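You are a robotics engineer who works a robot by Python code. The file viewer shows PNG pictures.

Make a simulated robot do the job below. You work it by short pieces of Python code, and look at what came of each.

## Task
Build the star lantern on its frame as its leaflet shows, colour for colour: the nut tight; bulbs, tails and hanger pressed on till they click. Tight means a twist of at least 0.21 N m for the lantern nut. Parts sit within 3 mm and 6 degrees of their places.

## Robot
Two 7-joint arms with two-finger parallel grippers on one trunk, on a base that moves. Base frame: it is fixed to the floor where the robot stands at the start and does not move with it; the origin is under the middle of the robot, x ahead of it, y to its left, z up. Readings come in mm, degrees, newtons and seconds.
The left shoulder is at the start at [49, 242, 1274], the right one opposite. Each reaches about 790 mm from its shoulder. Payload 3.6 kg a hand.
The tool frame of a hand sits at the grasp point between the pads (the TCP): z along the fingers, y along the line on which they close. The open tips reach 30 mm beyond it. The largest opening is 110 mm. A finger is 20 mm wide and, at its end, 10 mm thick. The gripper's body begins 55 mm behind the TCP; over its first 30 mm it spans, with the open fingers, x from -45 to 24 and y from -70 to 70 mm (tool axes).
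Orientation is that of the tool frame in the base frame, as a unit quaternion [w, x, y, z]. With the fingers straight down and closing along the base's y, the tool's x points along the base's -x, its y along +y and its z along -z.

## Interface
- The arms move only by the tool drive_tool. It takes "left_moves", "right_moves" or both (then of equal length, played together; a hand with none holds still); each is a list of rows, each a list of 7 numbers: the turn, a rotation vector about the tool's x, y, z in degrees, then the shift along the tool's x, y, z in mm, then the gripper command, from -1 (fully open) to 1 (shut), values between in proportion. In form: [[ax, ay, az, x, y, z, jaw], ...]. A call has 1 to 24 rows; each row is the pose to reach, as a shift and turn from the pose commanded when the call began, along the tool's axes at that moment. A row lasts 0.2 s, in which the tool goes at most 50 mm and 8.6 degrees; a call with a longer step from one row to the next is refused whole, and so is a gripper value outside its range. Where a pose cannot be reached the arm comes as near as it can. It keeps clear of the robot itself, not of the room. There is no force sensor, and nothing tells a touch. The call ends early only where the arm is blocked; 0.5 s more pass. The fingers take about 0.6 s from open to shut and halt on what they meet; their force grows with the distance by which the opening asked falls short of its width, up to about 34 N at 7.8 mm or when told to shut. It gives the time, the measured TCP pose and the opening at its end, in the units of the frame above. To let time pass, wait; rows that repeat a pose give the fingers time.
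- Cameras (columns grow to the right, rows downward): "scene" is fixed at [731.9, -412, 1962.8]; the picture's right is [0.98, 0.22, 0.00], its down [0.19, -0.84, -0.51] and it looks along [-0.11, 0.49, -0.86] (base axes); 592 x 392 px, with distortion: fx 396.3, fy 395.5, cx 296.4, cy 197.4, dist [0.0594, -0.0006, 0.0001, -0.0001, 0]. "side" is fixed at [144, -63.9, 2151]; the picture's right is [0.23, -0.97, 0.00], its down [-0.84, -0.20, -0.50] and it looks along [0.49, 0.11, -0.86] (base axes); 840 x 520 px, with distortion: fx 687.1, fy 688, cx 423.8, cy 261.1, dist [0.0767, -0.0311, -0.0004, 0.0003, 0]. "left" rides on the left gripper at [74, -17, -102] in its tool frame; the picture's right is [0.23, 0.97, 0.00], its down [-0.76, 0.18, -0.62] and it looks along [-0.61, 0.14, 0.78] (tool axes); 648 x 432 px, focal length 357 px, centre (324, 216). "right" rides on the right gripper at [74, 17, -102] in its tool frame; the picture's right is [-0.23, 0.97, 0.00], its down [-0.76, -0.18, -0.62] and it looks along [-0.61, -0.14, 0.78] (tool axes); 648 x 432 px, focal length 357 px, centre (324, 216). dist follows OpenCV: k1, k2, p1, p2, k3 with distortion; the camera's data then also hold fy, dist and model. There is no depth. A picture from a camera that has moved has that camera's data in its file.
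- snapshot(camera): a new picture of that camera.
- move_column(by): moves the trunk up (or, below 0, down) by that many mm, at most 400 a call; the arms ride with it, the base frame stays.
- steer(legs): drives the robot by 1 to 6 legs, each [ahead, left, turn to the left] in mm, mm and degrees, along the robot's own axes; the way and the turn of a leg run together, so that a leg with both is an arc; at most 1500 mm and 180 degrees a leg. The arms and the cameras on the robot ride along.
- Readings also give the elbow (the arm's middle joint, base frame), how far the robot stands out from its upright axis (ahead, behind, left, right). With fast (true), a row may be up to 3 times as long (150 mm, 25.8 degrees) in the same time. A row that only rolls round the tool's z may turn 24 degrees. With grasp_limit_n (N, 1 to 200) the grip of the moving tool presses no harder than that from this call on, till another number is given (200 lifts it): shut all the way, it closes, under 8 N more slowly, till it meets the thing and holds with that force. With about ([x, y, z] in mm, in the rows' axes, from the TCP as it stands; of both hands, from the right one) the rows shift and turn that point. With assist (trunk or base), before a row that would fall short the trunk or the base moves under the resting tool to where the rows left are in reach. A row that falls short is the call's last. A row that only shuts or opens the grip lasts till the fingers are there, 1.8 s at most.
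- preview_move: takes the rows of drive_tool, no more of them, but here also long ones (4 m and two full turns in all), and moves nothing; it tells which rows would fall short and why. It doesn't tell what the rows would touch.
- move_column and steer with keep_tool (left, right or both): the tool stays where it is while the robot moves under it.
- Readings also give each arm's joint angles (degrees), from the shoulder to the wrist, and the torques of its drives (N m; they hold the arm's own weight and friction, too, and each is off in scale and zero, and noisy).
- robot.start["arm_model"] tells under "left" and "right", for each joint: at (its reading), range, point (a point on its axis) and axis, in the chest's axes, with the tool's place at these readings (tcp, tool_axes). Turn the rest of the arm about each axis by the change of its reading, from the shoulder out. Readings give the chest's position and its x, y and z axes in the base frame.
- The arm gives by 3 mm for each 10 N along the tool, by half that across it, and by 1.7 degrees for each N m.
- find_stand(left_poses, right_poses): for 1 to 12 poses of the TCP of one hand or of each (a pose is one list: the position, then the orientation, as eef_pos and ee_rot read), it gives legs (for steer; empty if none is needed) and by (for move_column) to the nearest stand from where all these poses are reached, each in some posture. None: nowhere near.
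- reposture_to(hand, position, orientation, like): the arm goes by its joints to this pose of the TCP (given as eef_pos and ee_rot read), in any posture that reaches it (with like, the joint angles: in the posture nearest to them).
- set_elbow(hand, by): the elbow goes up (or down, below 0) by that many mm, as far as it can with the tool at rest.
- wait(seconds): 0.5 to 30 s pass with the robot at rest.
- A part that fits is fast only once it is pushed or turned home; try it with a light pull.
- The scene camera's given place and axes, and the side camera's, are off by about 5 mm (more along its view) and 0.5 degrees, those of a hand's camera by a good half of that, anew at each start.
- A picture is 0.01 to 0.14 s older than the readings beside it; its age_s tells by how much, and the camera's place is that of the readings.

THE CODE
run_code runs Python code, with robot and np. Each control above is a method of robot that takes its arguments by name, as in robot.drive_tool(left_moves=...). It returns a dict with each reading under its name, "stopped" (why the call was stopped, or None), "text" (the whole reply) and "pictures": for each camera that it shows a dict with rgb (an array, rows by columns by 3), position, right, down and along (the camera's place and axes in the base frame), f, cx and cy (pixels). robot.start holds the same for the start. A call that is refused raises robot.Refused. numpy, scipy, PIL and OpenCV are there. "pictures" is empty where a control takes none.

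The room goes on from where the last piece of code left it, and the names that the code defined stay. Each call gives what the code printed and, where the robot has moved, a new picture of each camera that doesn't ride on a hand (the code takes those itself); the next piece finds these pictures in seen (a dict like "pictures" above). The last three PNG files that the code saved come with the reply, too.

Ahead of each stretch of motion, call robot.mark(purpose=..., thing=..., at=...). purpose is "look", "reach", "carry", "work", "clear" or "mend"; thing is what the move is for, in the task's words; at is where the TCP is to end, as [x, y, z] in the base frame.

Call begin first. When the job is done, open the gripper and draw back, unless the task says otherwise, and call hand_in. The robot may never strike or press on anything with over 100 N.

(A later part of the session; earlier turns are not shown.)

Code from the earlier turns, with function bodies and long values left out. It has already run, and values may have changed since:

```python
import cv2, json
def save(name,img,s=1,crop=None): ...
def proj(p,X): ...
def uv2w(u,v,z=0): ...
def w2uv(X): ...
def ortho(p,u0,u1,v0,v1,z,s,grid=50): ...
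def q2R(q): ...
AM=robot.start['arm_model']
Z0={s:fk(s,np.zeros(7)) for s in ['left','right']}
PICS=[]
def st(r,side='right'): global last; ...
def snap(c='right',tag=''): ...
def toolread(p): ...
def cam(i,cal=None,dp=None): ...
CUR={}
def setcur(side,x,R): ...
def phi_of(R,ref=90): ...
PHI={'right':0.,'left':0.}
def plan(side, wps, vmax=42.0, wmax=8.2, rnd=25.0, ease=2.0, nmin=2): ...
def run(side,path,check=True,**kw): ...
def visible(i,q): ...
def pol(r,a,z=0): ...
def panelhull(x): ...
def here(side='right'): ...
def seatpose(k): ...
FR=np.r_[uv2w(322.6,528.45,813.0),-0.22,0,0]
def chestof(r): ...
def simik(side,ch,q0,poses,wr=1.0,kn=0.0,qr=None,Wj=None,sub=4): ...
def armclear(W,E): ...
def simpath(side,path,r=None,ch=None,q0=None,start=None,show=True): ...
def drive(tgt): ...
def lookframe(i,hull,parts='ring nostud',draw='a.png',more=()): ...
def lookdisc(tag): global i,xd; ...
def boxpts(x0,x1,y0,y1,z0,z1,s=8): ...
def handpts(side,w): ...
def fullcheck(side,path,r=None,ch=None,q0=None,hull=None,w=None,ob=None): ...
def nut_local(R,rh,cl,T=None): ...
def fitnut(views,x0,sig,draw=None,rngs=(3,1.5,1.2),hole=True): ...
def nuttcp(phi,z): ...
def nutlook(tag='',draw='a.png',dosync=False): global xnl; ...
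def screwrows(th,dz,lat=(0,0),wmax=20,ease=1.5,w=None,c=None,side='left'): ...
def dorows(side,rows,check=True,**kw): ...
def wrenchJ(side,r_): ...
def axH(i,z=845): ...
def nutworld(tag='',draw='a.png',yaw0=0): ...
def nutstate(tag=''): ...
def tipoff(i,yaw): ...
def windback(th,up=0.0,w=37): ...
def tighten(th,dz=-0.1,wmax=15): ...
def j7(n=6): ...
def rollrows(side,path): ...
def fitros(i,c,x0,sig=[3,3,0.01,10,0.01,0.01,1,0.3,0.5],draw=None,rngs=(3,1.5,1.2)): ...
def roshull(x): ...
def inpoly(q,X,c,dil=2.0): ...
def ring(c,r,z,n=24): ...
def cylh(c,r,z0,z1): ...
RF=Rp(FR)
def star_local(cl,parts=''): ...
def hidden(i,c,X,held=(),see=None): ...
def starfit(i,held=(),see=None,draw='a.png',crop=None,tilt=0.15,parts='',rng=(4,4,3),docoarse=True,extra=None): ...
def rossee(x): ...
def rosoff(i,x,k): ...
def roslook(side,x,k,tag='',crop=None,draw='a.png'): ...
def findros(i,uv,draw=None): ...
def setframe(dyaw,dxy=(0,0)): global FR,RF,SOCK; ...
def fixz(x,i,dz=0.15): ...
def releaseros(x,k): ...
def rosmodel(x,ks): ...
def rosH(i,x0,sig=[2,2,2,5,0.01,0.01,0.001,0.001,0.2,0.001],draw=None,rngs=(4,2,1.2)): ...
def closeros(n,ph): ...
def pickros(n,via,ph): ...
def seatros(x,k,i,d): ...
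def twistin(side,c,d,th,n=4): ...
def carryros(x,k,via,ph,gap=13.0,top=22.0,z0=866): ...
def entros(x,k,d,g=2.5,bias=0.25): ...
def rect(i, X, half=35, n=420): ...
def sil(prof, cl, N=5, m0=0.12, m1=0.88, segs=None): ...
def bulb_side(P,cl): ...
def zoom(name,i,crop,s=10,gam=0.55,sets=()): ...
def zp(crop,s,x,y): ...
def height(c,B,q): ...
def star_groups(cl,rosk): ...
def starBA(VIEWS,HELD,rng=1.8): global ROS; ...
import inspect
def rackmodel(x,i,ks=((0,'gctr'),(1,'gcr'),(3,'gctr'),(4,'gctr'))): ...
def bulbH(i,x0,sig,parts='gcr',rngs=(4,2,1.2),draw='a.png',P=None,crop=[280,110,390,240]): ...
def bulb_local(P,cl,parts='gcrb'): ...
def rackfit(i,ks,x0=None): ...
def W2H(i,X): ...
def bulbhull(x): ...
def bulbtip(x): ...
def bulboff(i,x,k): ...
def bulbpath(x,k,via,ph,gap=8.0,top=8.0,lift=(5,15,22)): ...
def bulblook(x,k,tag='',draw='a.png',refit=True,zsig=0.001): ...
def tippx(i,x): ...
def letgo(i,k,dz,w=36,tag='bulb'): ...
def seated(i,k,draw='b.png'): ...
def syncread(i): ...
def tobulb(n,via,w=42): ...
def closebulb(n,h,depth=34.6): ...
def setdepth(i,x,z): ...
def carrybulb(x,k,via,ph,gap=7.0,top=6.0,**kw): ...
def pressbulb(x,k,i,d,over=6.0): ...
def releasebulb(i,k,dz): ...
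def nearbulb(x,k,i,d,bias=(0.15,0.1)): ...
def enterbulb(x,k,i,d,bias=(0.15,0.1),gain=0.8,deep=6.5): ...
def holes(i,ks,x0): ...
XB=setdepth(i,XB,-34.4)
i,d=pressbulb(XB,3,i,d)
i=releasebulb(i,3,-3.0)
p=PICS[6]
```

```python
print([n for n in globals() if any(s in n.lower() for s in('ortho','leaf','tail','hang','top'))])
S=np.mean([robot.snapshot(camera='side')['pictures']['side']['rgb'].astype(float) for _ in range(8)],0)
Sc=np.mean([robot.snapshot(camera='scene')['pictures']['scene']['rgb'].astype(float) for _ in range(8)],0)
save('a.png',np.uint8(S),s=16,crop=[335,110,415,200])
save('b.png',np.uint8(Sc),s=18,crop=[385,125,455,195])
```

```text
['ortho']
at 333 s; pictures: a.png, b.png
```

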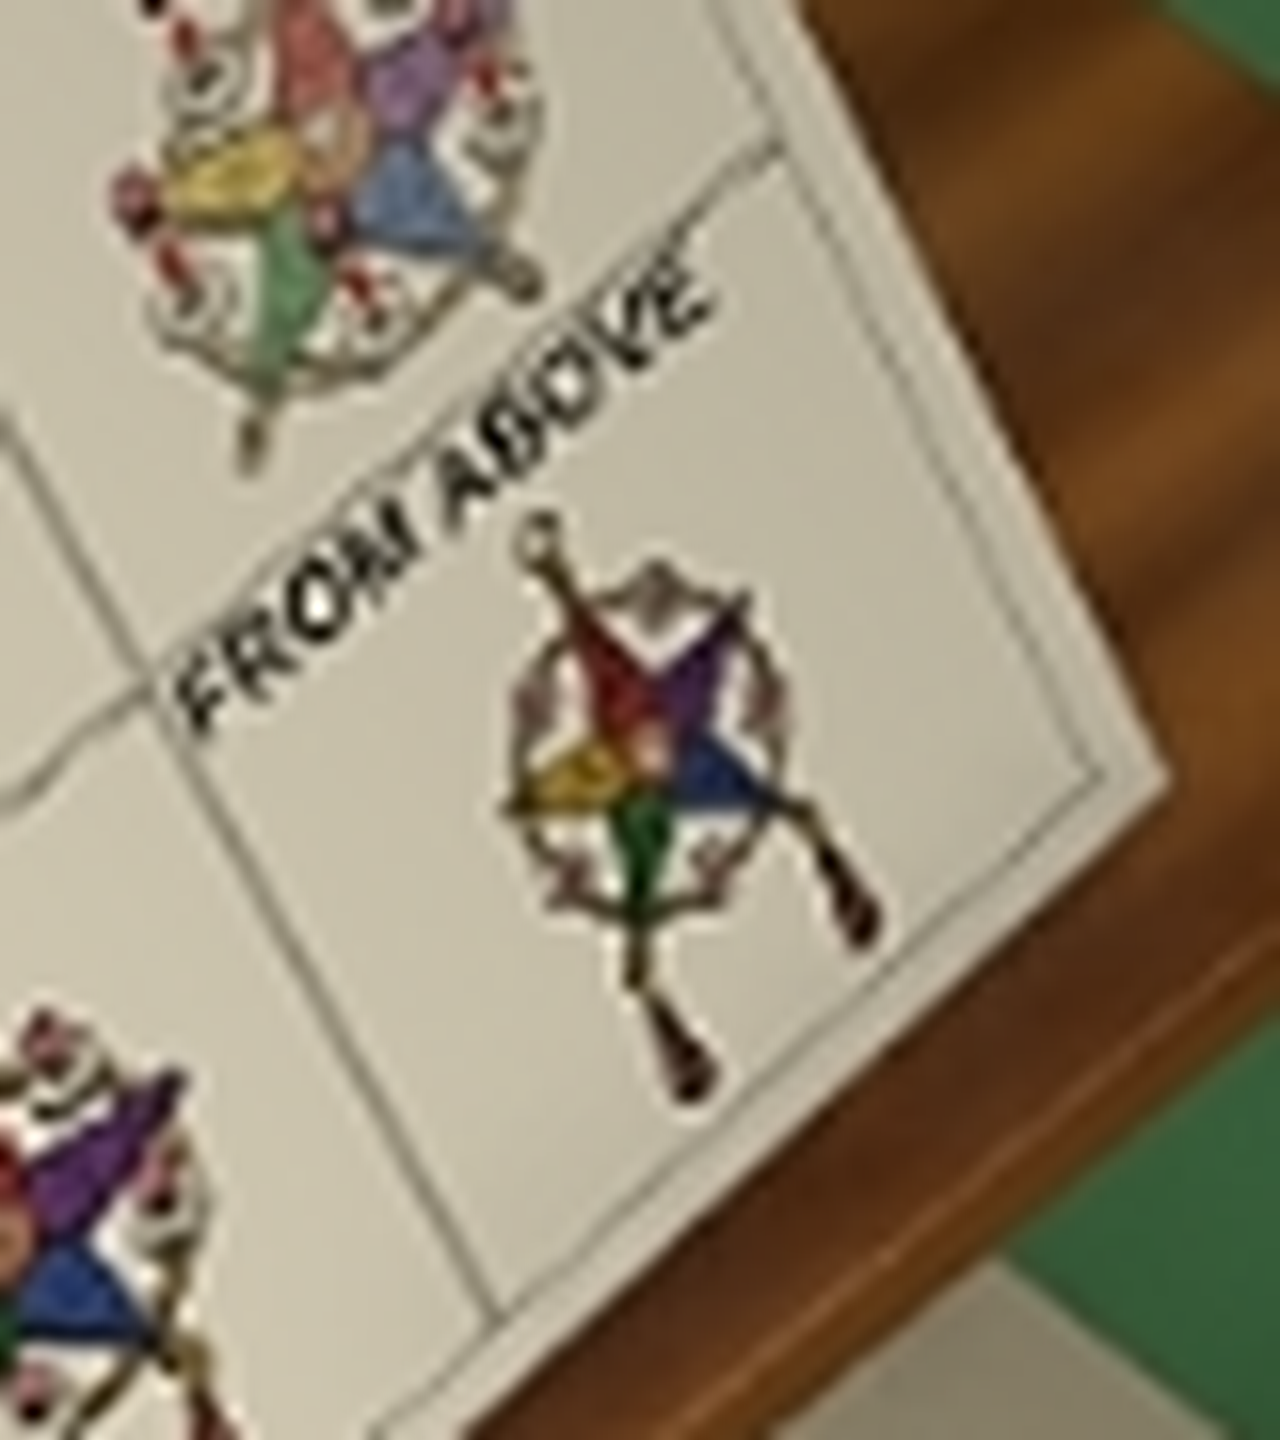

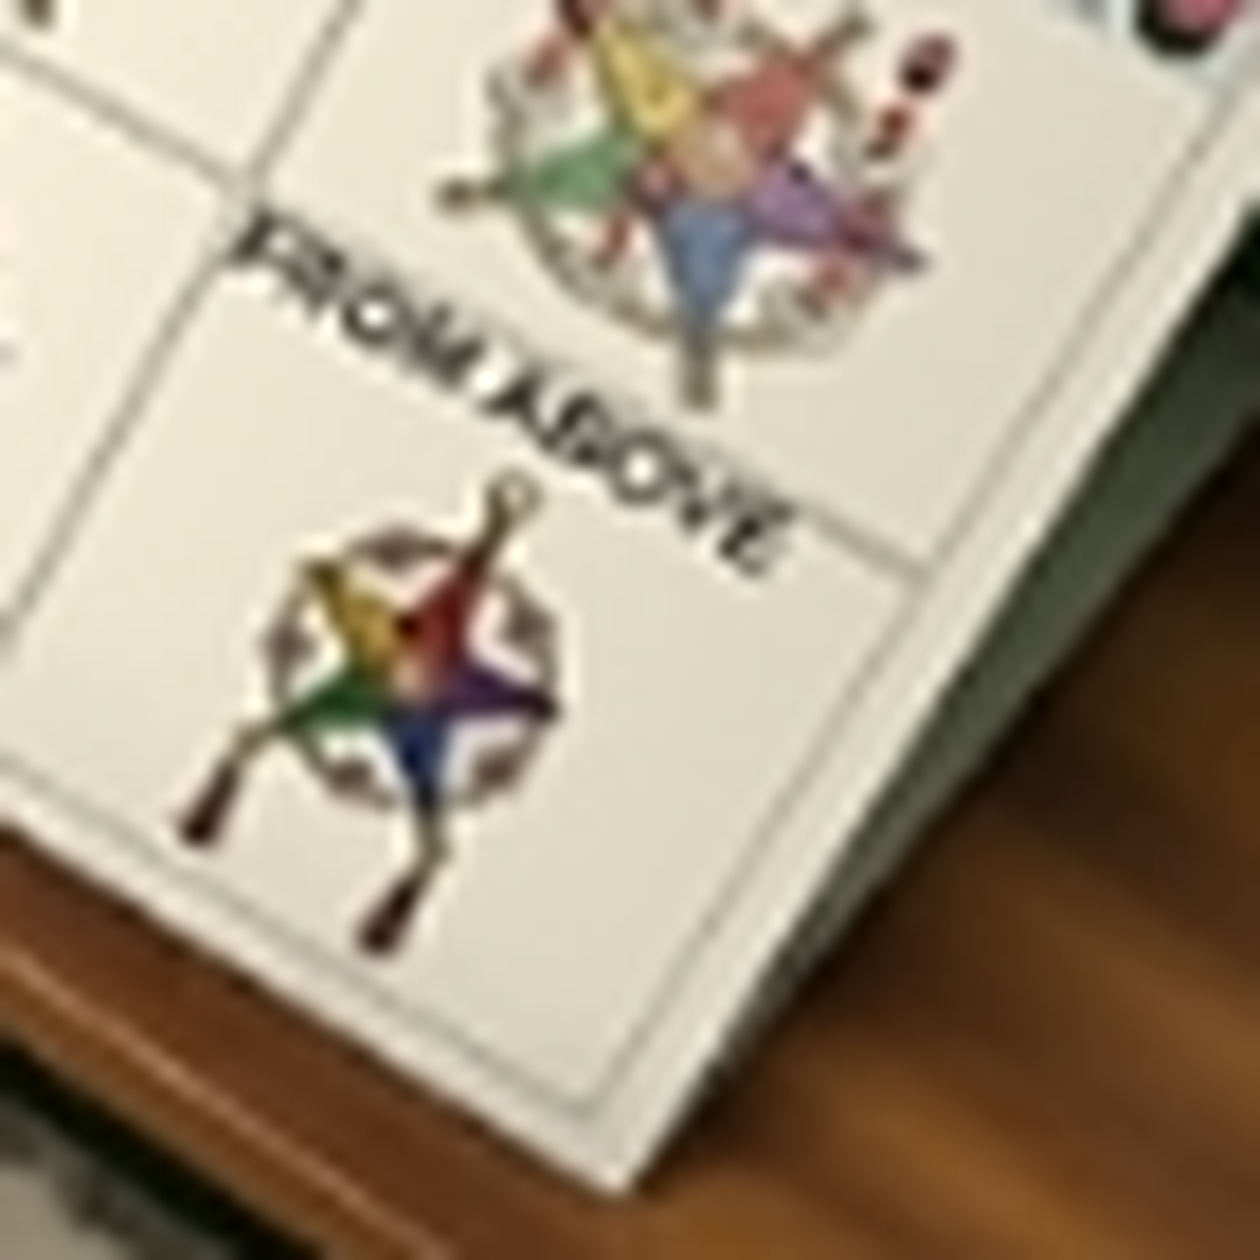

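```python
src=np.float32([[148,682],[785,145],[1100,775],[500,1325]]);src=(src+0.5)/16-0.5+[335,110]
Wd,Hd=800,800
Hm=cv2.getPerspectiveTransform(np.float32([[0,0],[Wd,0],[Wd,Hd],[0,Hd]]),np.float32(src))
im1=cv2.warpPerspective(np.uint8(S),Hm,(Wd,Hd),flags=cv2.INTER_CUBIC|cv2.WARP_INVERSE_MAP)
src=np.float32([[243,192],[925,582],[590,1113],[-62,735]]);src=(src+0.5)/18-0.5+[385,125]
Hm=cv2.getPerspectiveTransform(np.float32([[0,0],[Wd,0],[Wd,Hd],[0,Hd]]),np.float32(src))
im2=cv2.warpPerspective(np.uint8(Sc),Hm,(Wd,Hd),flags=cv2.INTER_CUBIC|cv2.WARP_INVERSE_MAP)
for im in(im1,im2):
    g=im.astype(float).mean(2);bg=np.median(g[600:750,50:200]);dk=np.clip(bg*0.9-g,0,None)
    for y in(570,590,610,630,650,670,690,710):
        a=dk[y-8:y+8].mean(0);xs=np.arange(Wd);o=[]
        for lo,hi in((220,400),(400,580)): o.append(round((a[lo:hi]@xs[lo:hi])/max(a[lo:hi].sum(),1e-6),1))
        print(y,o,end='; ')
    print()
save('a.png',np.hstack([im1,im2]))
```

```text
570 [np.float64(333.6), np.float64(456.1)]; 590 [np.float64(337.1), np.float64(466.5)]; 610 [np.float64(311.0), np.float64(498.8)]; 630 [np.float64(281.5), np.float64(506.7)]; 650 [np.float64(282.6), np.float64(505.1)]; 670 [np.float64(282.1), np.float64(507.1)]; 690 [np.float64(281.7), np.float64(507.3)]; 710 [np.float64(282.7), np.float64(504.9)]; 
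570 [np.float64(343.3), np.float64(458.8)]; 590 [np.float64(342.9), np.float64(464.6)]; 610 [np.float64(306.0), np.float64(501.4)]; 630 [np.float64(287.8), np.float64(515.3)]; 650 [np.float64(288.1), np.float64(515.1)]; 670 [np.float64(290.5), np.float64(512.9)]; 690 [np.float64(290.8), np.float64(513.1)]; 710 [np.float64(290.9), np.float64(512.8)]; 
at 333 s; pictures: a.png
```

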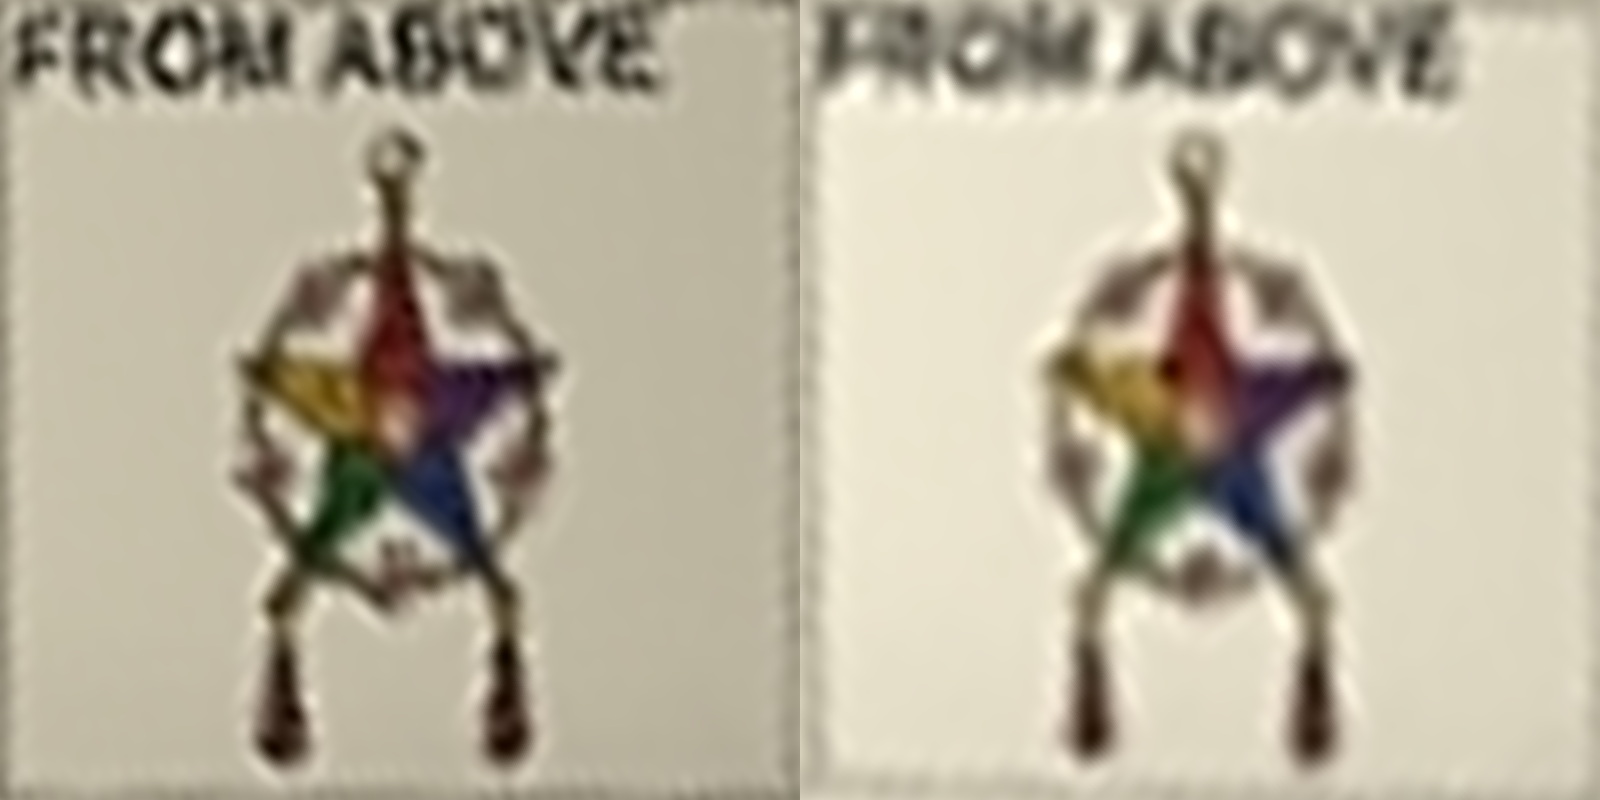

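```python
def orth(i,u0,u1,v0,v1,z,s,grid=10,gam=0.6):
    c=dict(cam(i));c['rgb']=np.uint8(255*(PICS[i]['rgb']/255.)**gam);return ortho(c,u0,u1,v0,v1,z,s,grid)
save('a.png',np.hstack([orth(j,645,775,425,595,806.5,5,20) for j in(0,6)]))
save('b.png',np.hstack([orth(j,750,820,305,455,806.5,6,20) for j in(0,4,10,6)]))
save('c.png',np.hstack([orth(26,660,710,500,570,806.5,11,10),orth(118,670,775,525,595,806.5,11,10)]))
```

```text
at 333 s; pictures: a.png, b.png, c.png
```

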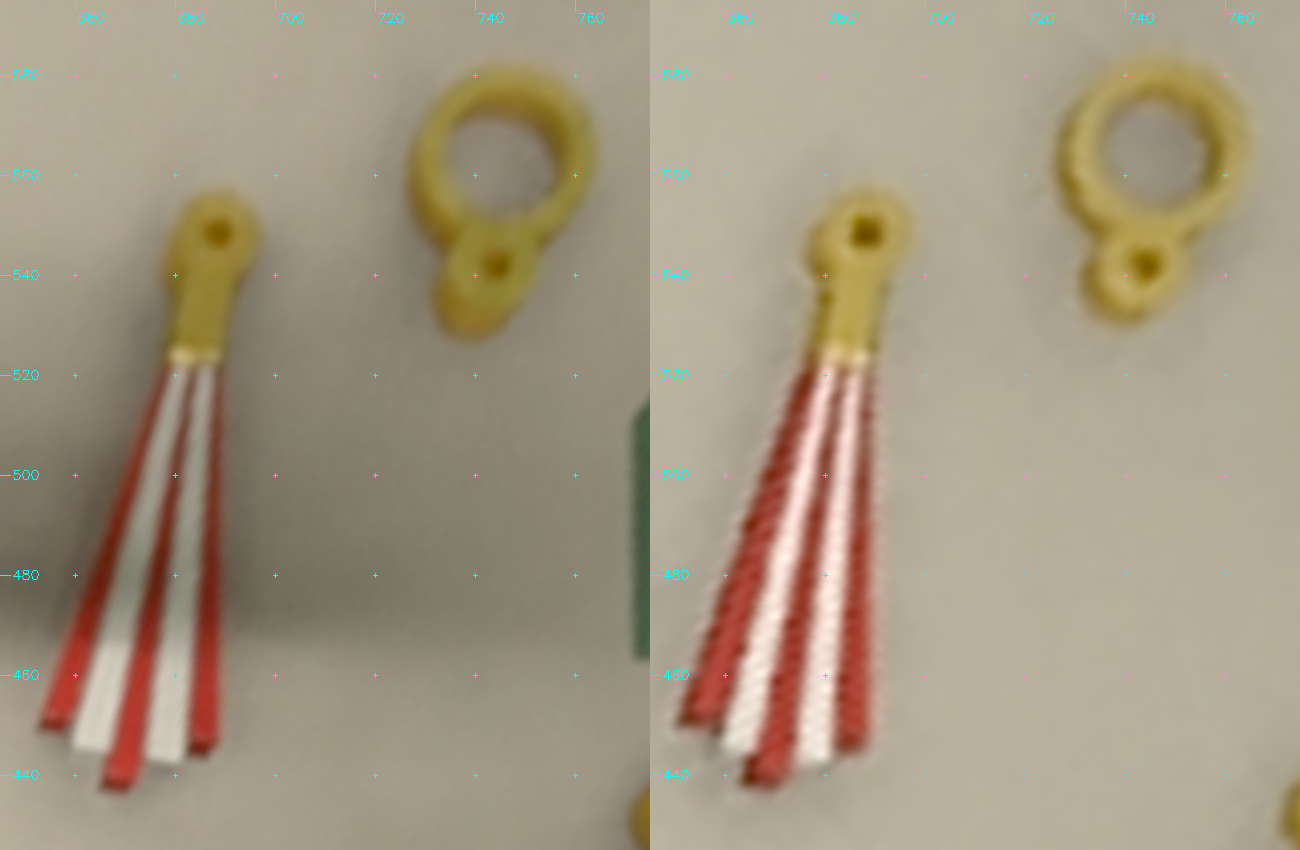

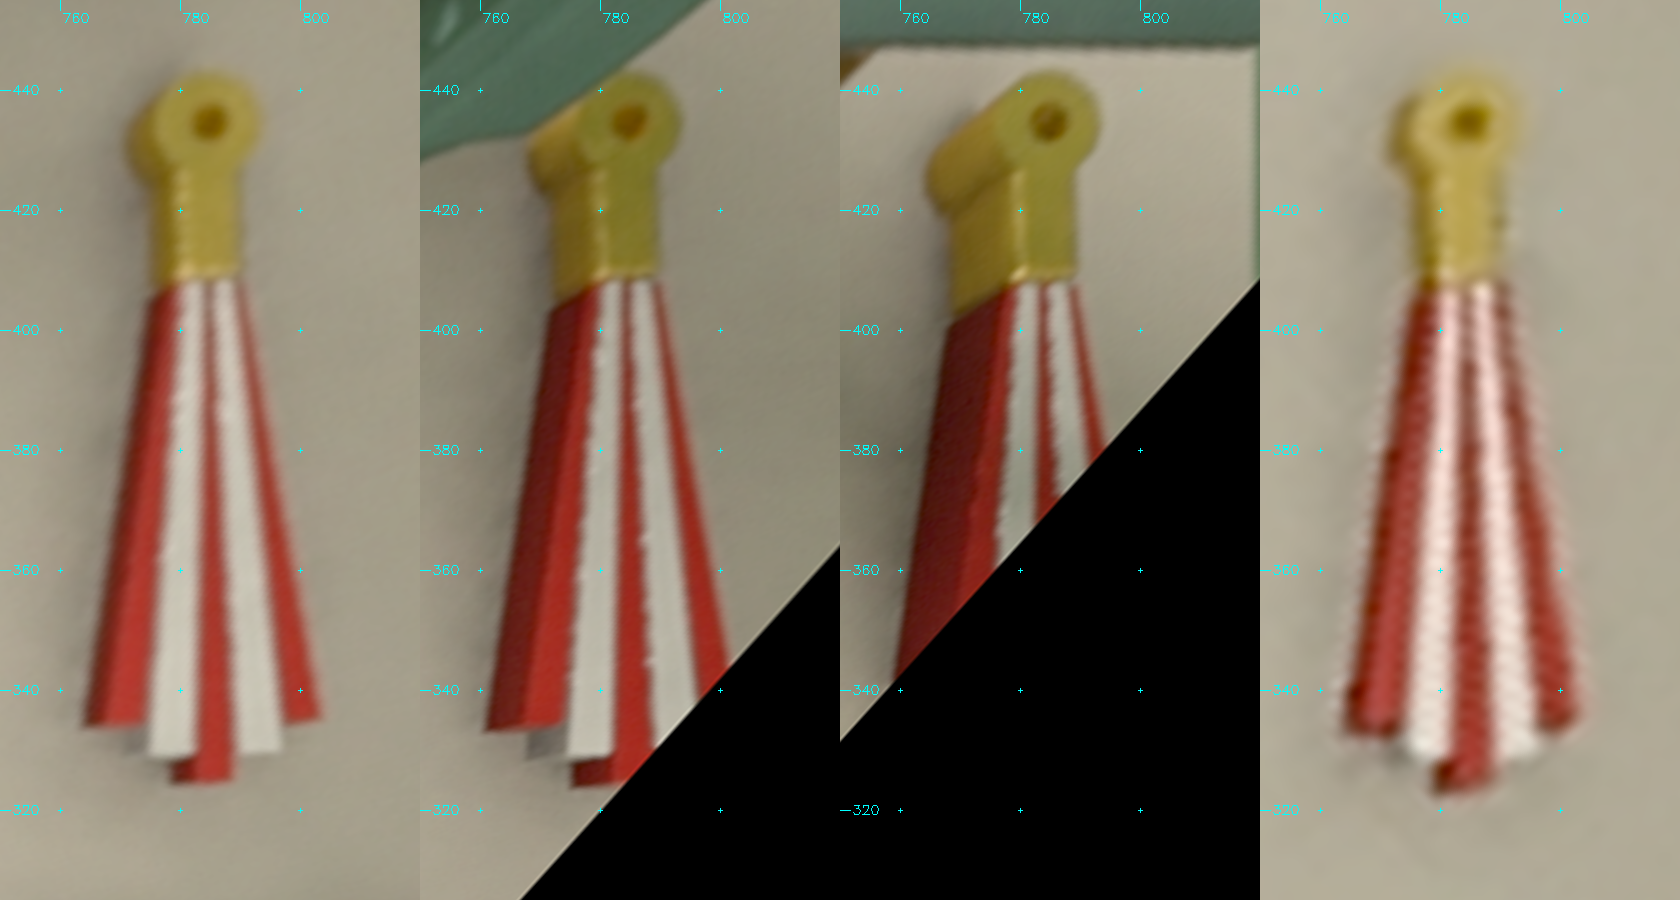

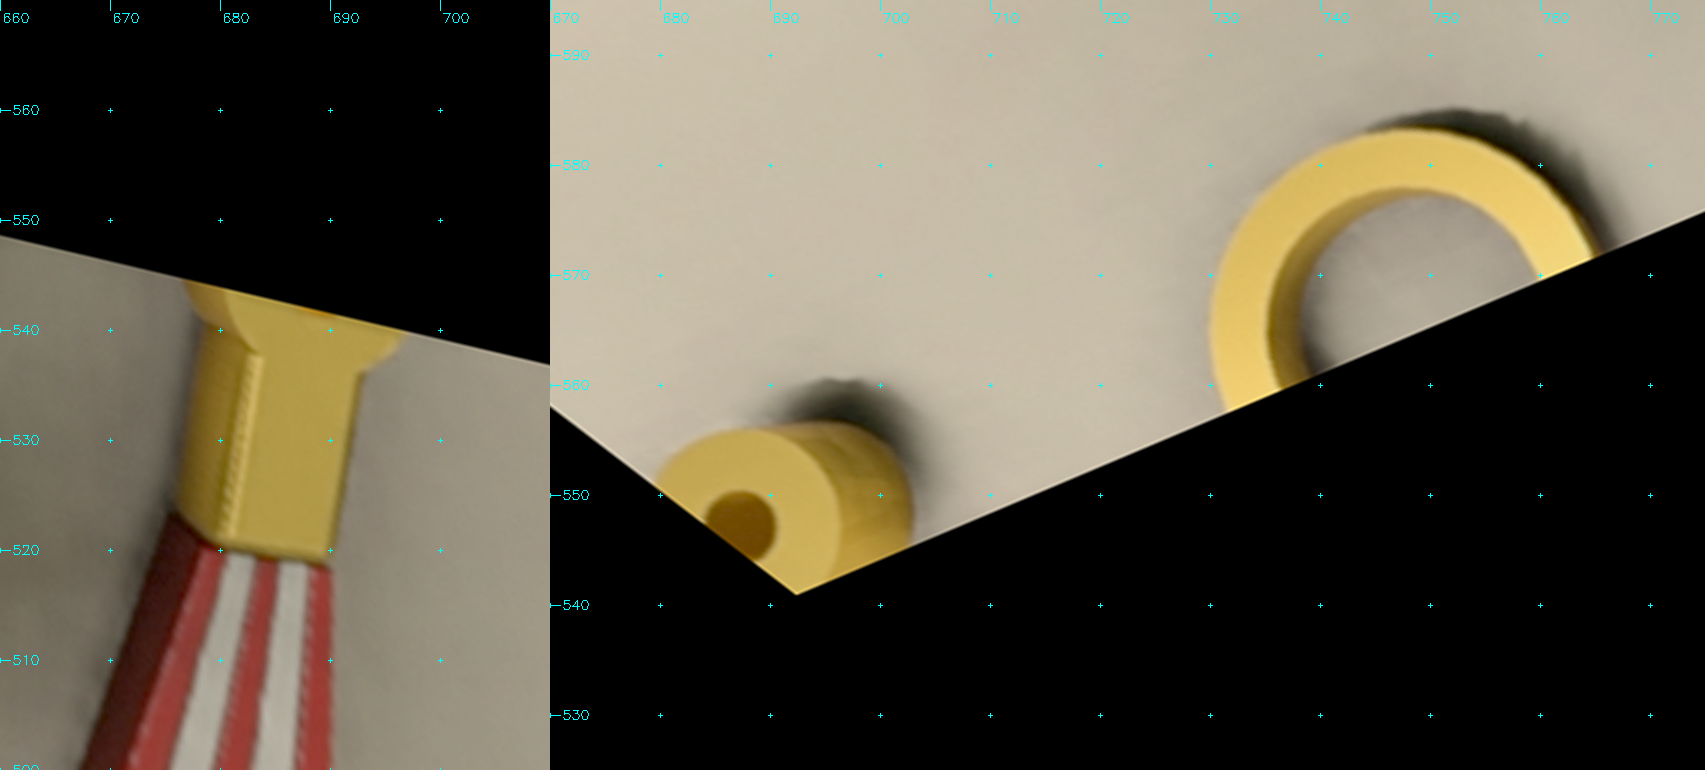

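```python
PIN={k:FR[:3]+RF@pol(145.7,72*k) for k in(0,2,3)};print({k:w2uv(v).round(1) for k,v in PIN.items()})
print(AM['right']['range'],last['trunk travel left (down, up)'])
print(w2uv(panelhull(seatpose(3))).round(1))
c=here()
def trial(wps,ch=None):
    path=plan('right',wps,rnd=14,vmax=40,ease=2.5);o,cl,mg=simpath('right',path,ch=ch);return path,o
for ph in(0,20):
    print('phi',ph)
    base=[(c[0],c[1],900,24,36),(688,530,860,-9.5+ph,36),(688,548,828.5,-9.5+ph,36),(688,548,850,-9.5+ph,18)]
    trial(base)
    trial(base+[(560,430,862,ph,18),(407,409.6,862,ph,18),(407,409.6,845,ph,18)])
    trial(base+[(560,400,862,ph,18),(407,385,865,ph,18),(235.6,411.6,865,ph,18),(235.6,411.6,845,ph,18)])
    trial([(c[0],c[1],900,24,36),(785,435,860,ph,36),(785,435,828.5,ph,36)])
```

```text
{0: array([324.3, 674.1, 813. ]), 2: array([235.6, 411.6, 813. ]), 3: array([406.9, 409.6, 813. ])}
[[-66.0, 170.0], [-23.0, 147.0], [-147.0, 147.0], [2.0, 144.0], [-164.0, 164.0], [-164.0, 164.0], [-172.0, 172.0]] [-271.0, 492.0]
[[337.  522.9 825. ]
 [369.  511.7 825. ]
 [397.3 425.1 825. ]
 [395.3 423.8 825. ]
 [323.  479.1 825. ]
 [323.1 513.  825. ]
 [337.  522.9 813. ]
 [369.  511.7 813. ]
 [397.3 425.1 813. ]
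 [395.3 423.8 813. ]
 [323.  479.1 813. ]
 [323.1 513.  813. ]]
phi 0
shelf clearance wrist/forearm/elbow [23. 37. 97.] joint margins [87. 41. 96. 12. 47. 32. 62.] elbow z min 1003 end [ 21. 103. -44. 113. 107. -65.  67.] [ 817.  348. 1205.]
shelf clearance wrist/forearm/elbow [23. 39. 96.] joint margins [83. 41. 92. -3. 46. 27. 22.] elbow z min 968 end [  40.   49.  -55.  140.  106. -136.  148.] [689. 421. 968.]
shelf clearance wrist/forearm/elbow [23. 39. 96.] joint margins [82. 40. 79. -8. 46. 19.  6.] elbow z min 947 end [  55.   17.  -66.  114.  110. -145.  161.] [508. 453. 947.]
shelf clearance wrist/forearm/elbow [29. 48. 97.] joint margins [87. 24. 67.  5. 47. 32. 61.] elbow z min 1004 end [ 30. 118. -80. 119. 102. -33.  33.] [ 816.  296. 1271.]
phi 20
shelf clearance wrist/forearm/elbow [23. 37. 97.] joint margins [84. 41. 96. 12. 47. 32. 62.] elbow z min 1003 end [ 19. 103. -43. 113. 107. -64.  47.] [ 816.  350. 1208.]
shelf clearance wrist/forearm/elbow [23. 39. 96.] joint margins [81. 40. 92. -3. 46. 27. 42.] elbow z min 966 end [  39.   48.  -54.  140.  106. -137.  128.] [688. 419. 966.]
shelf clearance wrist/forearm/elbow [23. 39. 96.] joint margins [80. 39. 79. -8. 46. 18. 25.] elbow z min 945 end [  55.   16.  -66.  114.  110. -146.  142.] [508. 452. 945.]
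shelf clearance wrist/forearm/elbow [29. 48. 97.] joint margins [86. 24. 67.  5. 47. 32. 61.] elbow z min 1004 end [ 30. 118. -80. 119. 102. -33.  13.] [ 816.  297. 1271.]
at 333 s; pictures: none, as the robot has not moved
```

```python
ch0=chestof(last);print(w2uv(ch0[0]),w2uv(ch0[0]+ch0[1]@Z0['right'][2][1]),last['robot x, y, heading'],last['stands out'])
def seq(d,ph=10):
    ch=(ch0[0]+uv2w(*d),ch0[1])
    legs={'t1':[(c[0],c[1],900,24,36),(688,520,865,0,36),(688,548,828.5,-9.5+ph,36)],
     'k2':[(688,548,850,-9.5+ph,18),(560,400,862,ph,18),(407,380,865,ph,18),(235.6,400,865,ph,18),(235.6,411.6,845,ph,18)],
     't2':[(235.6,400,880,ph,30),(407,385,880,ph,30),(785,420,860,ph,36),(785,435,828.5,ph,36)],
     'k3':[(785,435,850,ph,18),(560,410,862,ph,18),(407,409.6,862,ph,18),(407,409.6,845,ph,18)],
     'h':[(407,400,870,ph,30),(743,520,860,-10,36),(743.5,542.6,828.5,-10,36)],
     'k0':[(743.5,542.6,850,-10,18),(560,640,862,0,18),(440,670,862,0,18),(324,674,862,0,18),(324,674,845,0,18)]}
    sv=CUR['right'],PHI['right'];q=last['right_joint angles']
    try:
        for n,w in legs.items():
            path=plan('right',w,rnd=14,vmax=40,ease=2.5);print(n,end=' ');o,cl,mg=simpath('right',path,ch=ch,q0=q);q=o[-1][0];CUR['right']=(path[-1][0],path[-1][1]);PHI['right']=path[-1][3]
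    finally: CUR['right'],PHI['right']=sv
for d in((0,-60,0),(0,-90,0),(0,0,90),(50,-60,0)):
    print('----',d);seq(d)
```

```text
[ 319.81062644  109.47174621 1157.4       ] [ 535.86092724  219.77011749 1154.15830341] [324.4, -129.1, 82.4] [440.0, 320.0, 564.0, 548.0]
---- (0, -60, 0)
t1 shelf clearance wrist/forearm/elbow [ 24.  46. 145.] joint margins [86. 39. 96. 12. 47. 32. 62.] elbow z min 1003 end [ 20.  99. -45. 111. 103. -64.  57.] [ 818.  292. 1188.]
k2 shelf clearance wrist/forearm/elbow [ 39.  46. 163.] joint margins [82. 40. 78. -8. 48. 19. 14.] elbow z min 947 end [  55.   17.  -66.  114.  110. -145.  151.] [508. 393. 947.]
t2 shelf clearance wrist/forearm/elbow [111. 125. 147.] joint margins [67. 18. 74. -9. 44. 19. 12.] elbow z min 953 end [ 10. 121. -69. 119. 107. -21.  16.] [ 792.  278. 1291.]
k3 shelf clearance wrist/forearm/elbow [104.  80.  67.] joint margins [ 4.  6. 77. -5. 55. 91. 40.] elbow z min 1200 end [-62. 141.  39. 140.  84. -64. 132.] [ 611.  459. 1211.]
h shelf clearance wrist/forearm/elbow [41. 72. 71.] joint margins [  5.   6. 104.  -2.  57.  47.  39.] elbow z min 1025 end [ -27.   60.   35.  106.  102. -111.   66.] [ 818.  204. 1025.]
k0 shelf clearance wrist/forearm/elbow [ 25.  38. 128.] joint margins [ 38.  46. 103.  36.  57.  31.  69.] elbow z min 990 end [  62.   23.  -44.   73.   94. -129.  100.] [540. 427. 990.]
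---- (0, -90, 0)
t1 shelf clearance wrist/forearm/elbow [ 24.  49. 171.] joint margins [86. 39. 96. 12. 47. 32. 62.] elbow z min 1003 end [ 20.  99. -45. 111. 103. -64.  57.] [ 818.  262. 1188.]
k2 shelf clearance wrist/forearm/elbow [ 39.  48. 185.] joint margins [82. 40. 78. -8. 48. 19. 14.] elbow z min 947 end [  55.   17.  -66.  114.  110. -145.  151.] [508. 363. 947.]
t2 shelf clearance wrist/forearm/elbow [111. 128. 169.] joint margins [67. 18. 74. -9. 44. 19. 12.] elbow z min 953 end [ 10. 121. -69. 119. 107. -21.  16.] [ 792.  248. 1291.]
k3 shelf clearance wrist/forearm/elbow [104. 102.  93.] joint margins [ 4.  6. 77. -5. 55. 91. 40.] elbow z min 1200 end [-62. 141.  39. 140.  84. -64. 132.] [ 611.  429. 1211.]
h shelf clearance wrist/forearm/elbow [41. 74. 97.] joint margins [  5.   6. 104.  -2.  57.  47.  39.] elbow z min 1025 end [ -27.   60.   35.  106.  102. -111.   66.] [ 818.  174. 1025.]
k0 shelf clearance wrist/forearm/elbow [ 25.  38. 150.] joint margins [ 38.  46. 103.  36.  57.  31.  69.] elbow z min 990 end [  62.   23.  -44.   73.   94. -129.  100.] [540. 397. 990.]
---- (0, 0, 90)
t1 shelf clearance wrist/forearm/elbow [24. 36. 55.] joint margins [86. 39. 96. 12. 47. 32. 62.] elbow z min 1093 end [ 20.  99. -45. 111. 103. -64.  57.] [ 818.  352. 1278.]
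k2 shelf clearance wrist/forearm/elbow [39. 32. 58.] joint margins [82. 40. 78. -8. 48. 19. 14.] elbow z min 1037 end [  55.   17.  -66.  114.  110. -145.  151.] [ 508.  453. 1037.]
t2 shelf clearance wrist/forearm/elbow [111.  61.  42.] joint margins [67. 18. 74. -9. 44. 19. 12.] elbow z min 1043 end [ 10. 121. -69. 119. 107. -21.  16.] [ 792.  338. 1381.]
k3 shelf clearance wrist/forearm/elbow [104.  62. 108.] joint margins [ 4.  6. 77. -5. 55. 91. 40.] elbow z min 1290 end [-62. 141.  39. 140.  84. -64. 132.] [ 611.  519. 1301.]
h shelf clearance wrist/forearm/elbow [ 41.  61. 114.] joint margins [  5.   6. 104.  -2.  57.  47.  39.] elbow z min 1115 end [ -27.   60.   35.  106.  102. -111.   66.] [ 818.  264. 1115.]
k0 shelf clearance wrist/forearm/elbow [25. 15. 25.] joint margins [ 38.  46. 103.  36.  57.  31.  69.] elbow z min 1080 end [  62.   23.  -44.   73.   94. -129.  100.] [ 540.  487. 1080.]
---- (50, -60, 0)
t1 shelf clearance wrist/forearm/elbow [ 24.  46. 145.] joint margins [86. 39. 96. 12. 47. 32. 62.] elbow z min 1003 end [ 20.  99. -45. 111. 103. -64.  57.] [ 868.  292. 1188.]
k2 shelf clearance wrist/forearm/elbow [ 39.  46. 163.] joint margins [82. 40. 78. -8. 48. 19. 14.] elbow z min 947 end [  55.   17.  -66.  114.  110. -145.  151.] [558. 393. 947.]
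t2 shelf clearance wrist/forearm/elbow [111. 125. 147.] joint margins [67. 18. 74. -9. 44. 19. 12.] elbow z min 953 end [ 10. 121. -69. 119. 107. -21.  16.] [ 842.  278. 1291.]
k3 shelf clearance wrist/forearm/elbow [104.  80.  67.] joint margins [ 4.  6. 77. -5. 55. 91. 40.] elbow z min 1200 end [-62. 141.  39. 140.  84. -64. 132.] [ 661.  459. 1211.]
h shelf clearance wrist/forearm/elbow [41. 72. 71.] joint margins [  5.   6. 104.  -2.  57.  47.  39.] elbow z min 1025 end [ -27.   60.   35.  106.  102. -111.   66.] [ 868.  204. 1025.]
k0 shelf clearance wrist/forearm/elbow [ 25.  38. 128.] joint margins [ 38.  46. 103.  36.  57.  31.  69.] elbow z min 990 end [  62.   23.  -44.   73.   94. -129.  100.] [590. 427. 990.]
at 333 s; pictures: none, as the robot has not moved
```

```python
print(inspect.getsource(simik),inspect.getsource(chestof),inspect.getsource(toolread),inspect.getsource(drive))
def seq(d,ph=10,legs=None):
    ch=(ch0[0]+uv2w(*d),ch0[1])
    legs=legs or {'t1':[(520,480,900,20,36),(688,520,865,0,36),(688,548,828.5,-9.5+ph,36)],
     'k2':[(688,548,850,-9.5+ph,18),(560,400,862,ph,18),(407,380,865,ph,18),(235.6,400,865,ph,18),(235.6,411.6,845,ph,18)],
     't2':[(235.6,400,880,ph,30),(407,385,880,ph,30),(785,420,860,ph,36),(785,435,828.5,ph,36)],
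     'k3':[(785,435,850,ph,18),(560,410,862,ph,18),(407,409.6,862,ph,18),(407,409.6,845,ph,18)],
     'h':[(407,400,870,ph,30),(743,520,860,-10,36),(743.5,542.6,828.5,-10,36)],
     'k0':[(743.5,542.6,850,-10,18),(560,640,862,0,18),(440,670,862,0,18),(324,674,862,0,18),(324,674,845,0,18)]}
    sv=CUR['right'],PHI['right'];q=last['right_joint angles'];CUR['right']=(sv[0][0]+uv2w(*d),sv[0][1])
    try:
        for n,w in legs.items():
            path=plan('right',w,rnd=14,vmax=40,ease=2.5);print(n,end=' ');o,cl,mg=simpath('right',path,ch=ch,q0=q);q=o[-1][0];CUR['right']=(path[-1][0],path[-1][1]);PHI['right']=path[-1][3]
    finally: CUR['right'],PHI['right']=sv
for d in((0,-60,0),(0,-100,0),(0,0,90),(50,-90,0)):
    print('----',d);seq(d)
```

```text
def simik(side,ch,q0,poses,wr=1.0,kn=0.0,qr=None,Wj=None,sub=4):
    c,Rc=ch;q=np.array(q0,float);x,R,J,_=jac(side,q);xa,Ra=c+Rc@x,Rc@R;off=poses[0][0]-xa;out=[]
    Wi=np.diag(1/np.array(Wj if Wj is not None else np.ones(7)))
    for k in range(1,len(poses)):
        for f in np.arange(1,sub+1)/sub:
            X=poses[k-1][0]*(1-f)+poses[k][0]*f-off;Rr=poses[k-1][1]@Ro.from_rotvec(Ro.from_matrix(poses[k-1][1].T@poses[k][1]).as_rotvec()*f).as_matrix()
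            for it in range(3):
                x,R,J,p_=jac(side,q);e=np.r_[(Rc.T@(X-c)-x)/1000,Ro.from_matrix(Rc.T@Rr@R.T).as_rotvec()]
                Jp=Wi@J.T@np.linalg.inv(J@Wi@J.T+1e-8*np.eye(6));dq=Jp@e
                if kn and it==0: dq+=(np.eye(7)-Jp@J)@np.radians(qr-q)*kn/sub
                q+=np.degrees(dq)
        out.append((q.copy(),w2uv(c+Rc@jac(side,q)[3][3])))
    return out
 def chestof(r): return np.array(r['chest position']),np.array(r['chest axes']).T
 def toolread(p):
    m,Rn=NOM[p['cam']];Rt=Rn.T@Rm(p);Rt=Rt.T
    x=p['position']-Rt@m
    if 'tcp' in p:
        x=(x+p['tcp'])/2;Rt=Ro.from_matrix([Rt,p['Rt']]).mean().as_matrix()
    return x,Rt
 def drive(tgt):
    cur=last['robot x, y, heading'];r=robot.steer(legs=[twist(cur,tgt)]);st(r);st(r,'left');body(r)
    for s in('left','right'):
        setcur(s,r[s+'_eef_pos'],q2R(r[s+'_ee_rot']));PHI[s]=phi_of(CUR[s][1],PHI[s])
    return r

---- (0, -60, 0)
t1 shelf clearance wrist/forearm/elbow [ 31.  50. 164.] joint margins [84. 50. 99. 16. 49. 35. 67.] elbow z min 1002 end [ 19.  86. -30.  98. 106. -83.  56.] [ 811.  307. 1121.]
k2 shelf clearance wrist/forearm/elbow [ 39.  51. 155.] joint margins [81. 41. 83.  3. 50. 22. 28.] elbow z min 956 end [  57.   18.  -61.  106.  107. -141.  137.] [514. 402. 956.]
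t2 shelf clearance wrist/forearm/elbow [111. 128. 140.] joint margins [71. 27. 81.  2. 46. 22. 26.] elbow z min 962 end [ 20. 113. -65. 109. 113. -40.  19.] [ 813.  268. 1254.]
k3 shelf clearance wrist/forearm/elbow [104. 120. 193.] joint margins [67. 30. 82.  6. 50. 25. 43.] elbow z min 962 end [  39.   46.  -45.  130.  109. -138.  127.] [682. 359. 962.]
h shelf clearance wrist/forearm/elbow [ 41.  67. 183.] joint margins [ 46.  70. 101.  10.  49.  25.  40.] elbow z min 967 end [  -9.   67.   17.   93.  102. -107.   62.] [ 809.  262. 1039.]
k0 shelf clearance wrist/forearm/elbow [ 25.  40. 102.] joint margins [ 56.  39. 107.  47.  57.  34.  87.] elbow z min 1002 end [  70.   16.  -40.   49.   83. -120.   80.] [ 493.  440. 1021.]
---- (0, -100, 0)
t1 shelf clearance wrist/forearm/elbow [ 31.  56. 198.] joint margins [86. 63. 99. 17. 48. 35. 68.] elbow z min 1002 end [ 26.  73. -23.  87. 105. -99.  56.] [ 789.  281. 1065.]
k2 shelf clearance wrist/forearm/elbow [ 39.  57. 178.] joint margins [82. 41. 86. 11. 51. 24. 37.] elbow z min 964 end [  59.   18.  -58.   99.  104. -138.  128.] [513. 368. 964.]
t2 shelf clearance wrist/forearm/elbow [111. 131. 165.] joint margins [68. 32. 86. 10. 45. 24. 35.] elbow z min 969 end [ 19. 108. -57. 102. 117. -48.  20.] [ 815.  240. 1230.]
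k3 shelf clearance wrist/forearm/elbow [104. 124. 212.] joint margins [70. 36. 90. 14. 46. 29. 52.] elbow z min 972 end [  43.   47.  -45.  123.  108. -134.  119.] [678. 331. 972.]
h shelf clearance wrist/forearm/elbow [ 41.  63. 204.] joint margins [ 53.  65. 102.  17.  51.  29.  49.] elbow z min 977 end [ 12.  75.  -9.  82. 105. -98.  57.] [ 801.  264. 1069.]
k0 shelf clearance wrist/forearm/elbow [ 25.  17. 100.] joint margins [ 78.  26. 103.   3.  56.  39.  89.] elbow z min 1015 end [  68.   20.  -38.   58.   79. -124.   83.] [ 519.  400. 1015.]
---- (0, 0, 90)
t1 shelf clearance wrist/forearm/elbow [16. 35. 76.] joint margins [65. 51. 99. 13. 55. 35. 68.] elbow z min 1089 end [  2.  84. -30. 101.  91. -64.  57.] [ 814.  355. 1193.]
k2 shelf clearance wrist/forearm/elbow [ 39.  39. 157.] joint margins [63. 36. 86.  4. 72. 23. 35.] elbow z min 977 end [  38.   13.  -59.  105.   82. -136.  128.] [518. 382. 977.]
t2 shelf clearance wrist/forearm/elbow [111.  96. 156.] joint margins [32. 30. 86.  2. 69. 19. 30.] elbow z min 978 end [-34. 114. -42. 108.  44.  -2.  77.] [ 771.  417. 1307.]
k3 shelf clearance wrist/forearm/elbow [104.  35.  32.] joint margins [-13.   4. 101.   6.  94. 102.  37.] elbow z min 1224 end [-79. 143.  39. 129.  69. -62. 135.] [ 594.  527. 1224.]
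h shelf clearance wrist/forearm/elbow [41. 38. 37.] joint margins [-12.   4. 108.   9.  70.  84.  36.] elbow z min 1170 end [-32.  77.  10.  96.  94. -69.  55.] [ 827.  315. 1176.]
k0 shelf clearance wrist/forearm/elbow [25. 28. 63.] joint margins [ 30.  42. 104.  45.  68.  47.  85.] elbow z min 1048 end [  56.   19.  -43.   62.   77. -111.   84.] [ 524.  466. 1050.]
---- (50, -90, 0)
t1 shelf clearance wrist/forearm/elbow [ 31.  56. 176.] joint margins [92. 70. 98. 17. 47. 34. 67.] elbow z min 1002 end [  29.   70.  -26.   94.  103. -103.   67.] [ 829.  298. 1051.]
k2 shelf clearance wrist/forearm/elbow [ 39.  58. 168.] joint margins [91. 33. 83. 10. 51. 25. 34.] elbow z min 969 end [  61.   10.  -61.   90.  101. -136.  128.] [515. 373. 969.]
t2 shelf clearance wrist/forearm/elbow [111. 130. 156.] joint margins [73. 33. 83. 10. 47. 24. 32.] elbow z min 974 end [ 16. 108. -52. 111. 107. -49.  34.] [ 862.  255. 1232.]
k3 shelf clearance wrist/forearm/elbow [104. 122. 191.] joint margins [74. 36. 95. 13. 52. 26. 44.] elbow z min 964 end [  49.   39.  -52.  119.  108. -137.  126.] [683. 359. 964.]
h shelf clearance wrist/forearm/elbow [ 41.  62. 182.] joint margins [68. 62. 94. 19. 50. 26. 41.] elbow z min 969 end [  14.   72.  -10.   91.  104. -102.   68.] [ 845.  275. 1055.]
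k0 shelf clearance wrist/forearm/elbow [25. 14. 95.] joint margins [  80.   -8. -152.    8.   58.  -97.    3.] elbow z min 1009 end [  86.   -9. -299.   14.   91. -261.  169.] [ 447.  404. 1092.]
at 333 s; pictures: none, as the robot has not moved
```

```python
ph=0
L={'t1':[(520,500,900,15,36),(688,530,860,-9.5,36),(688,548,828.5,-9.5,36)],
     'k2':[(688,548,850,-9.5,18),(560,480,862,ph,18),(430,428,864,ph,18),(360,392,864,ph,18),(280,392,864,ph,18),(235.6,411.6,862,ph,18),(235.6,411.6,845,ph,18)],
     't2':[(235.6,405,865,ph,30),(280,390,866,ph,30),(360,390,866,ph,30),(430,428,866,ph,30),(600,460,862,ph,30),(785,430,850,ph,36),(785,435,828.5,ph,36)],
     'k3':[(785,435,850,ph,18),(600,460,862,ph,18),(407,409.6,862,ph,18),(407,409.6,845,ph,18)],
     'h':[(407,409,865,ph,30),(560,470,865,ph,30),(743,535,855,-10,36),(743.5,542.6,828.5,-10,36)],
     'k0':[(743.5,542.6,850,-10,18),(560,640,862,0,18),(440,665,862,0,18),(324,674,862,0,18),(324,674,845,0,18)]}
for d in((23,-55.5,0),(0,-60,0),(27,-65,0)):
    print('----',d);seq(d,legs=L)
```

```text
---- (23, -55.5, 0)
t1 shelf clearance wrist/forearm/elbow [ 21.  46. 154.] joint margins [85. 57. 98. 17. 48. 35. 67.] elbow z min 1002 end [ 20.  83. -29. 101. 105. -87.  72.] [ 831.  313. 1109.]
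k2 shelf clearance wrist/forearm/elbow [ 38.  50. 141.] joint margins [86. 38. 79. 15. 52. 27. 18.] elbow z min 968 end [  61.   15.  -65.  102.  105. -136.  146.] [517. 413. 968.]
t2 shelf clearance wrist/forearm/elbow [ 78.  98. 139.] joint margins [79. 30. 79. 13. 51. 26. 17.] elbow z min 973 end [ 21. 113. -63. 113. 107. -41.  37.] [ 835.  273. 1253.]
k3 shelf clearance wrist/forearm/elbow [ 78.  97. 173.] joint margins [73. 31. 84. 11. 52. 27. 30.] elbow z min 966 end [  44.   44.  -52.  129.  108. -136.  140.] [687. 380. 966.]
h shelf clearance wrist/forearm/elbow [ 37.  58. 169.] joint margins [46. 65. 95. 13. 51. 27. 30.] elbow z min 972 end [-14.  75.  13.  97. 104. -96.  65.] [ 841.  276. 1075.]
k0 shelf clearance wrist/forearm/elbow [25. 40. 93.] joint margins [ 51.  36. 104.  44.  56.  35.  84.] elbow z min 1005 end [  72.   13.  -43.   46.   83. -118.   81.] [ 500.  445. 1028.]
---- (0, -60, 0)
t1 shelf clearance wrist/forearm/elbow [ 21.  46. 162.] joint margins [83. 53. 99. 17. 49. 35. 67.] elbow z min 1002 end [ 19.  86. -29.  98. 106. -83.  66.] [ 811.  307. 1120.]
k2 shelf clearance wrist/forearm/elbow [ 38.  49. 146.] joint margins [85. 42. 81. 13. 51. 26. 19.] elbow z min 966 end [  59.   19.  -64.  106.  106. -137.  146.] [517. 410. 966.]
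t2 shelf clearance wrist/forearm/elbow [ 78.  97. 144.] joint margins [77. 30. 81. 13. 51. 26. 19.] elbow z min 972 end [ 22. 113. -66. 109. 112. -41.  30.] [ 814.  266. 1251.]
k3 shelf clearance wrist/forearm/elbow [ 78.  96. 182.] joint margins [72. 31. 81. 11. 50. 29. 35.] elbow z min 971 end [  41.   48.  -48.  130.  107. -135.  136.] [686. 365. 971.]
h shelf clearance wrist/forearm/elbow [ 37.  59. 179.] joint margins [44. 65. 99. 12. 52. 29. 35.] elbow z min 976 end [-15.  75.  16.  93. 105. -97.  60.] [ 818.  269. 1074.]
k0 shelf clearance wrist/forearm/elbow [25. 40. 97.] joint margins [ 50.  40. 104.  47.  55.  36.  86.] elbow z min 1009 end [  71.   17.  -43.   49.   85. -119.   81.] [ 496.  442. 1025.]
---- (27, -65, 0)
t1 shelf clearance wrist/forearm/elbow [ 21.  48. 159.] joint margins [86. 60. 98. 17. 48. 34. 67.] elbow z min 1002 end [ 22.  80. -27.  99. 105. -91.  73.] [ 830.  307. 1093.]
k2 shelf clearance wrist/forearm/elbow [ 38.  52. 146.] joint margins [88. 38. 80. 17. 52. 27. 20.] elbow z min 970 end [  61.   15.  -65.   99.  104. -136.  144.] [518. 404. 970.]
t2 shelf clearance wrist/forearm/elbow [ 78.  99. 144.] joint margins [79. 32. 80. 15. 51. 27. 20.] elbow z min 975 end [ 20. 112. -61. 112. 108. -43.  38.] [ 840.  268. 1248.]
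k3 shelf clearance wrist/forearm/elbow [ 78.  99. 177.] joint margins [74. 32. 86. 13. 52. 28. 32.] elbow z min 968 end [  46.   43.  -52.  127.  108. -136.  139.] [686. 374. 968.]
h shelf clearance wrist/forearm/elbow [ 37.  57. 173.] joint margins [48. 63. 95. 15. 51. 28. 32.] elbow z min 973 end [ -8.  80.   3.  95. 106. -90.  63.] [ 843.  282. 1095.]
k0 shelf clearance wrist/forearm/elbow [25. 39. 91.] joint margins [ 55.  34. 103.  37.  55.  36.  87.] elbow z min 1008 end [  75.   11.  -44.   39.   81. -114.   76.] [ 490.  438. 1041.]
at 333 s; pictures: none, as the robot has not moved
```

```python
c=here()
robot.mark(purpose='clear',thing='bulb',at=uv2w(c[0],c[1],903).tolist())
r=run('right',plan('right',[(c[0],c[1],903,PHI['right'],36)],vmax=30,ease=1.5))
robot.mark(purpose='reach',thing='tail',at=uv2w(688.3,548.3,828.5).tolist())
r=robot.steer(legs=[[-60,0,0]],keep_tool='right');st(r);st(r,'left');print(r['text'][:600])
for s in('left','right'):
    setcur(s,r[s+'_eef_pos'],q2R(r[s+'_ee_rot']));PHI[s]=phi_of(CUR[s][1],PHI[s])
p=snap('right','stand C');i=len(PICS)-1
starfit(i,draw='c.png');syncread(i)
```

```text
right t 334.2 stop None tcp [419.8 496.9 905. ] phi 24.73 zax [0. 0.] w 36.2 q [55.1, 54.2, -50.9, 130.2, 120.5, -133.8, 111.8] elb [ 697.  454. 1028.]
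right t 336.0 stop None tcp [418.2 499.4 903.5] phi 24.89 zax [ 0.07 -0.14] w 36.2 q [58.8, 47.4, -50.1, 116.5, 120.3, -136.9, 105.5] elb [ 686.  418. 1019.]
left t 336.0 stop None tcp [ -0.2 254.1 907.4] phi 31.78 zax [-0.17 -0.19] w 51.4 q [80.7, 60.6, -80.7, 131.4, 113.6, -110.4, 115.0] elb [-192.   38. 1100.]
t: 336.0
left_eef_pos: [126.9, 220.1, 907.4]
left_ee_rot: [0.002, 0.718, -0.696, -0.001]
left_grip_width: 51.4
left_joint angles: [80.7, 60.6, -80.7, 131.4, 113.6, -110.4, 115.0]
left_joint torques: [10.35, 0.91, 5.18, 1.04, 0.05, 0.08, -0.07]
left_elbow: [-147.5, 128.7, 1099.6]
right_eef_pos: [611.9, 223.4, 903.5]
right_ee_rot: [-0.001, -0.675, 0.738, -0.001]
right_grip_width: 36.2
right_joint angles: [58.8, 47.4, -50.1, 116.5, 120.3, -136.9, 105.5]
right_joint torques: [12.61, 4.35, 7.48, 2.13, -0.18, 0.0, -0.16]
right_elbow: [803.3, 19.2, 1019.2]
trunk travel left (down, up): [-271.0, 492.0
pic 171 right stand C
sd [0.01 0.02 0.02 0.01 0.03 0.01]
n 541 mad 0.292 inl 0.96
hand [417.66 498.64 902.57] 24.57 dp [-0.26 -0.87 -0.17] [-0.03  0.08 -0.28]
at 336 s; pictures: scene, side, c.png
```

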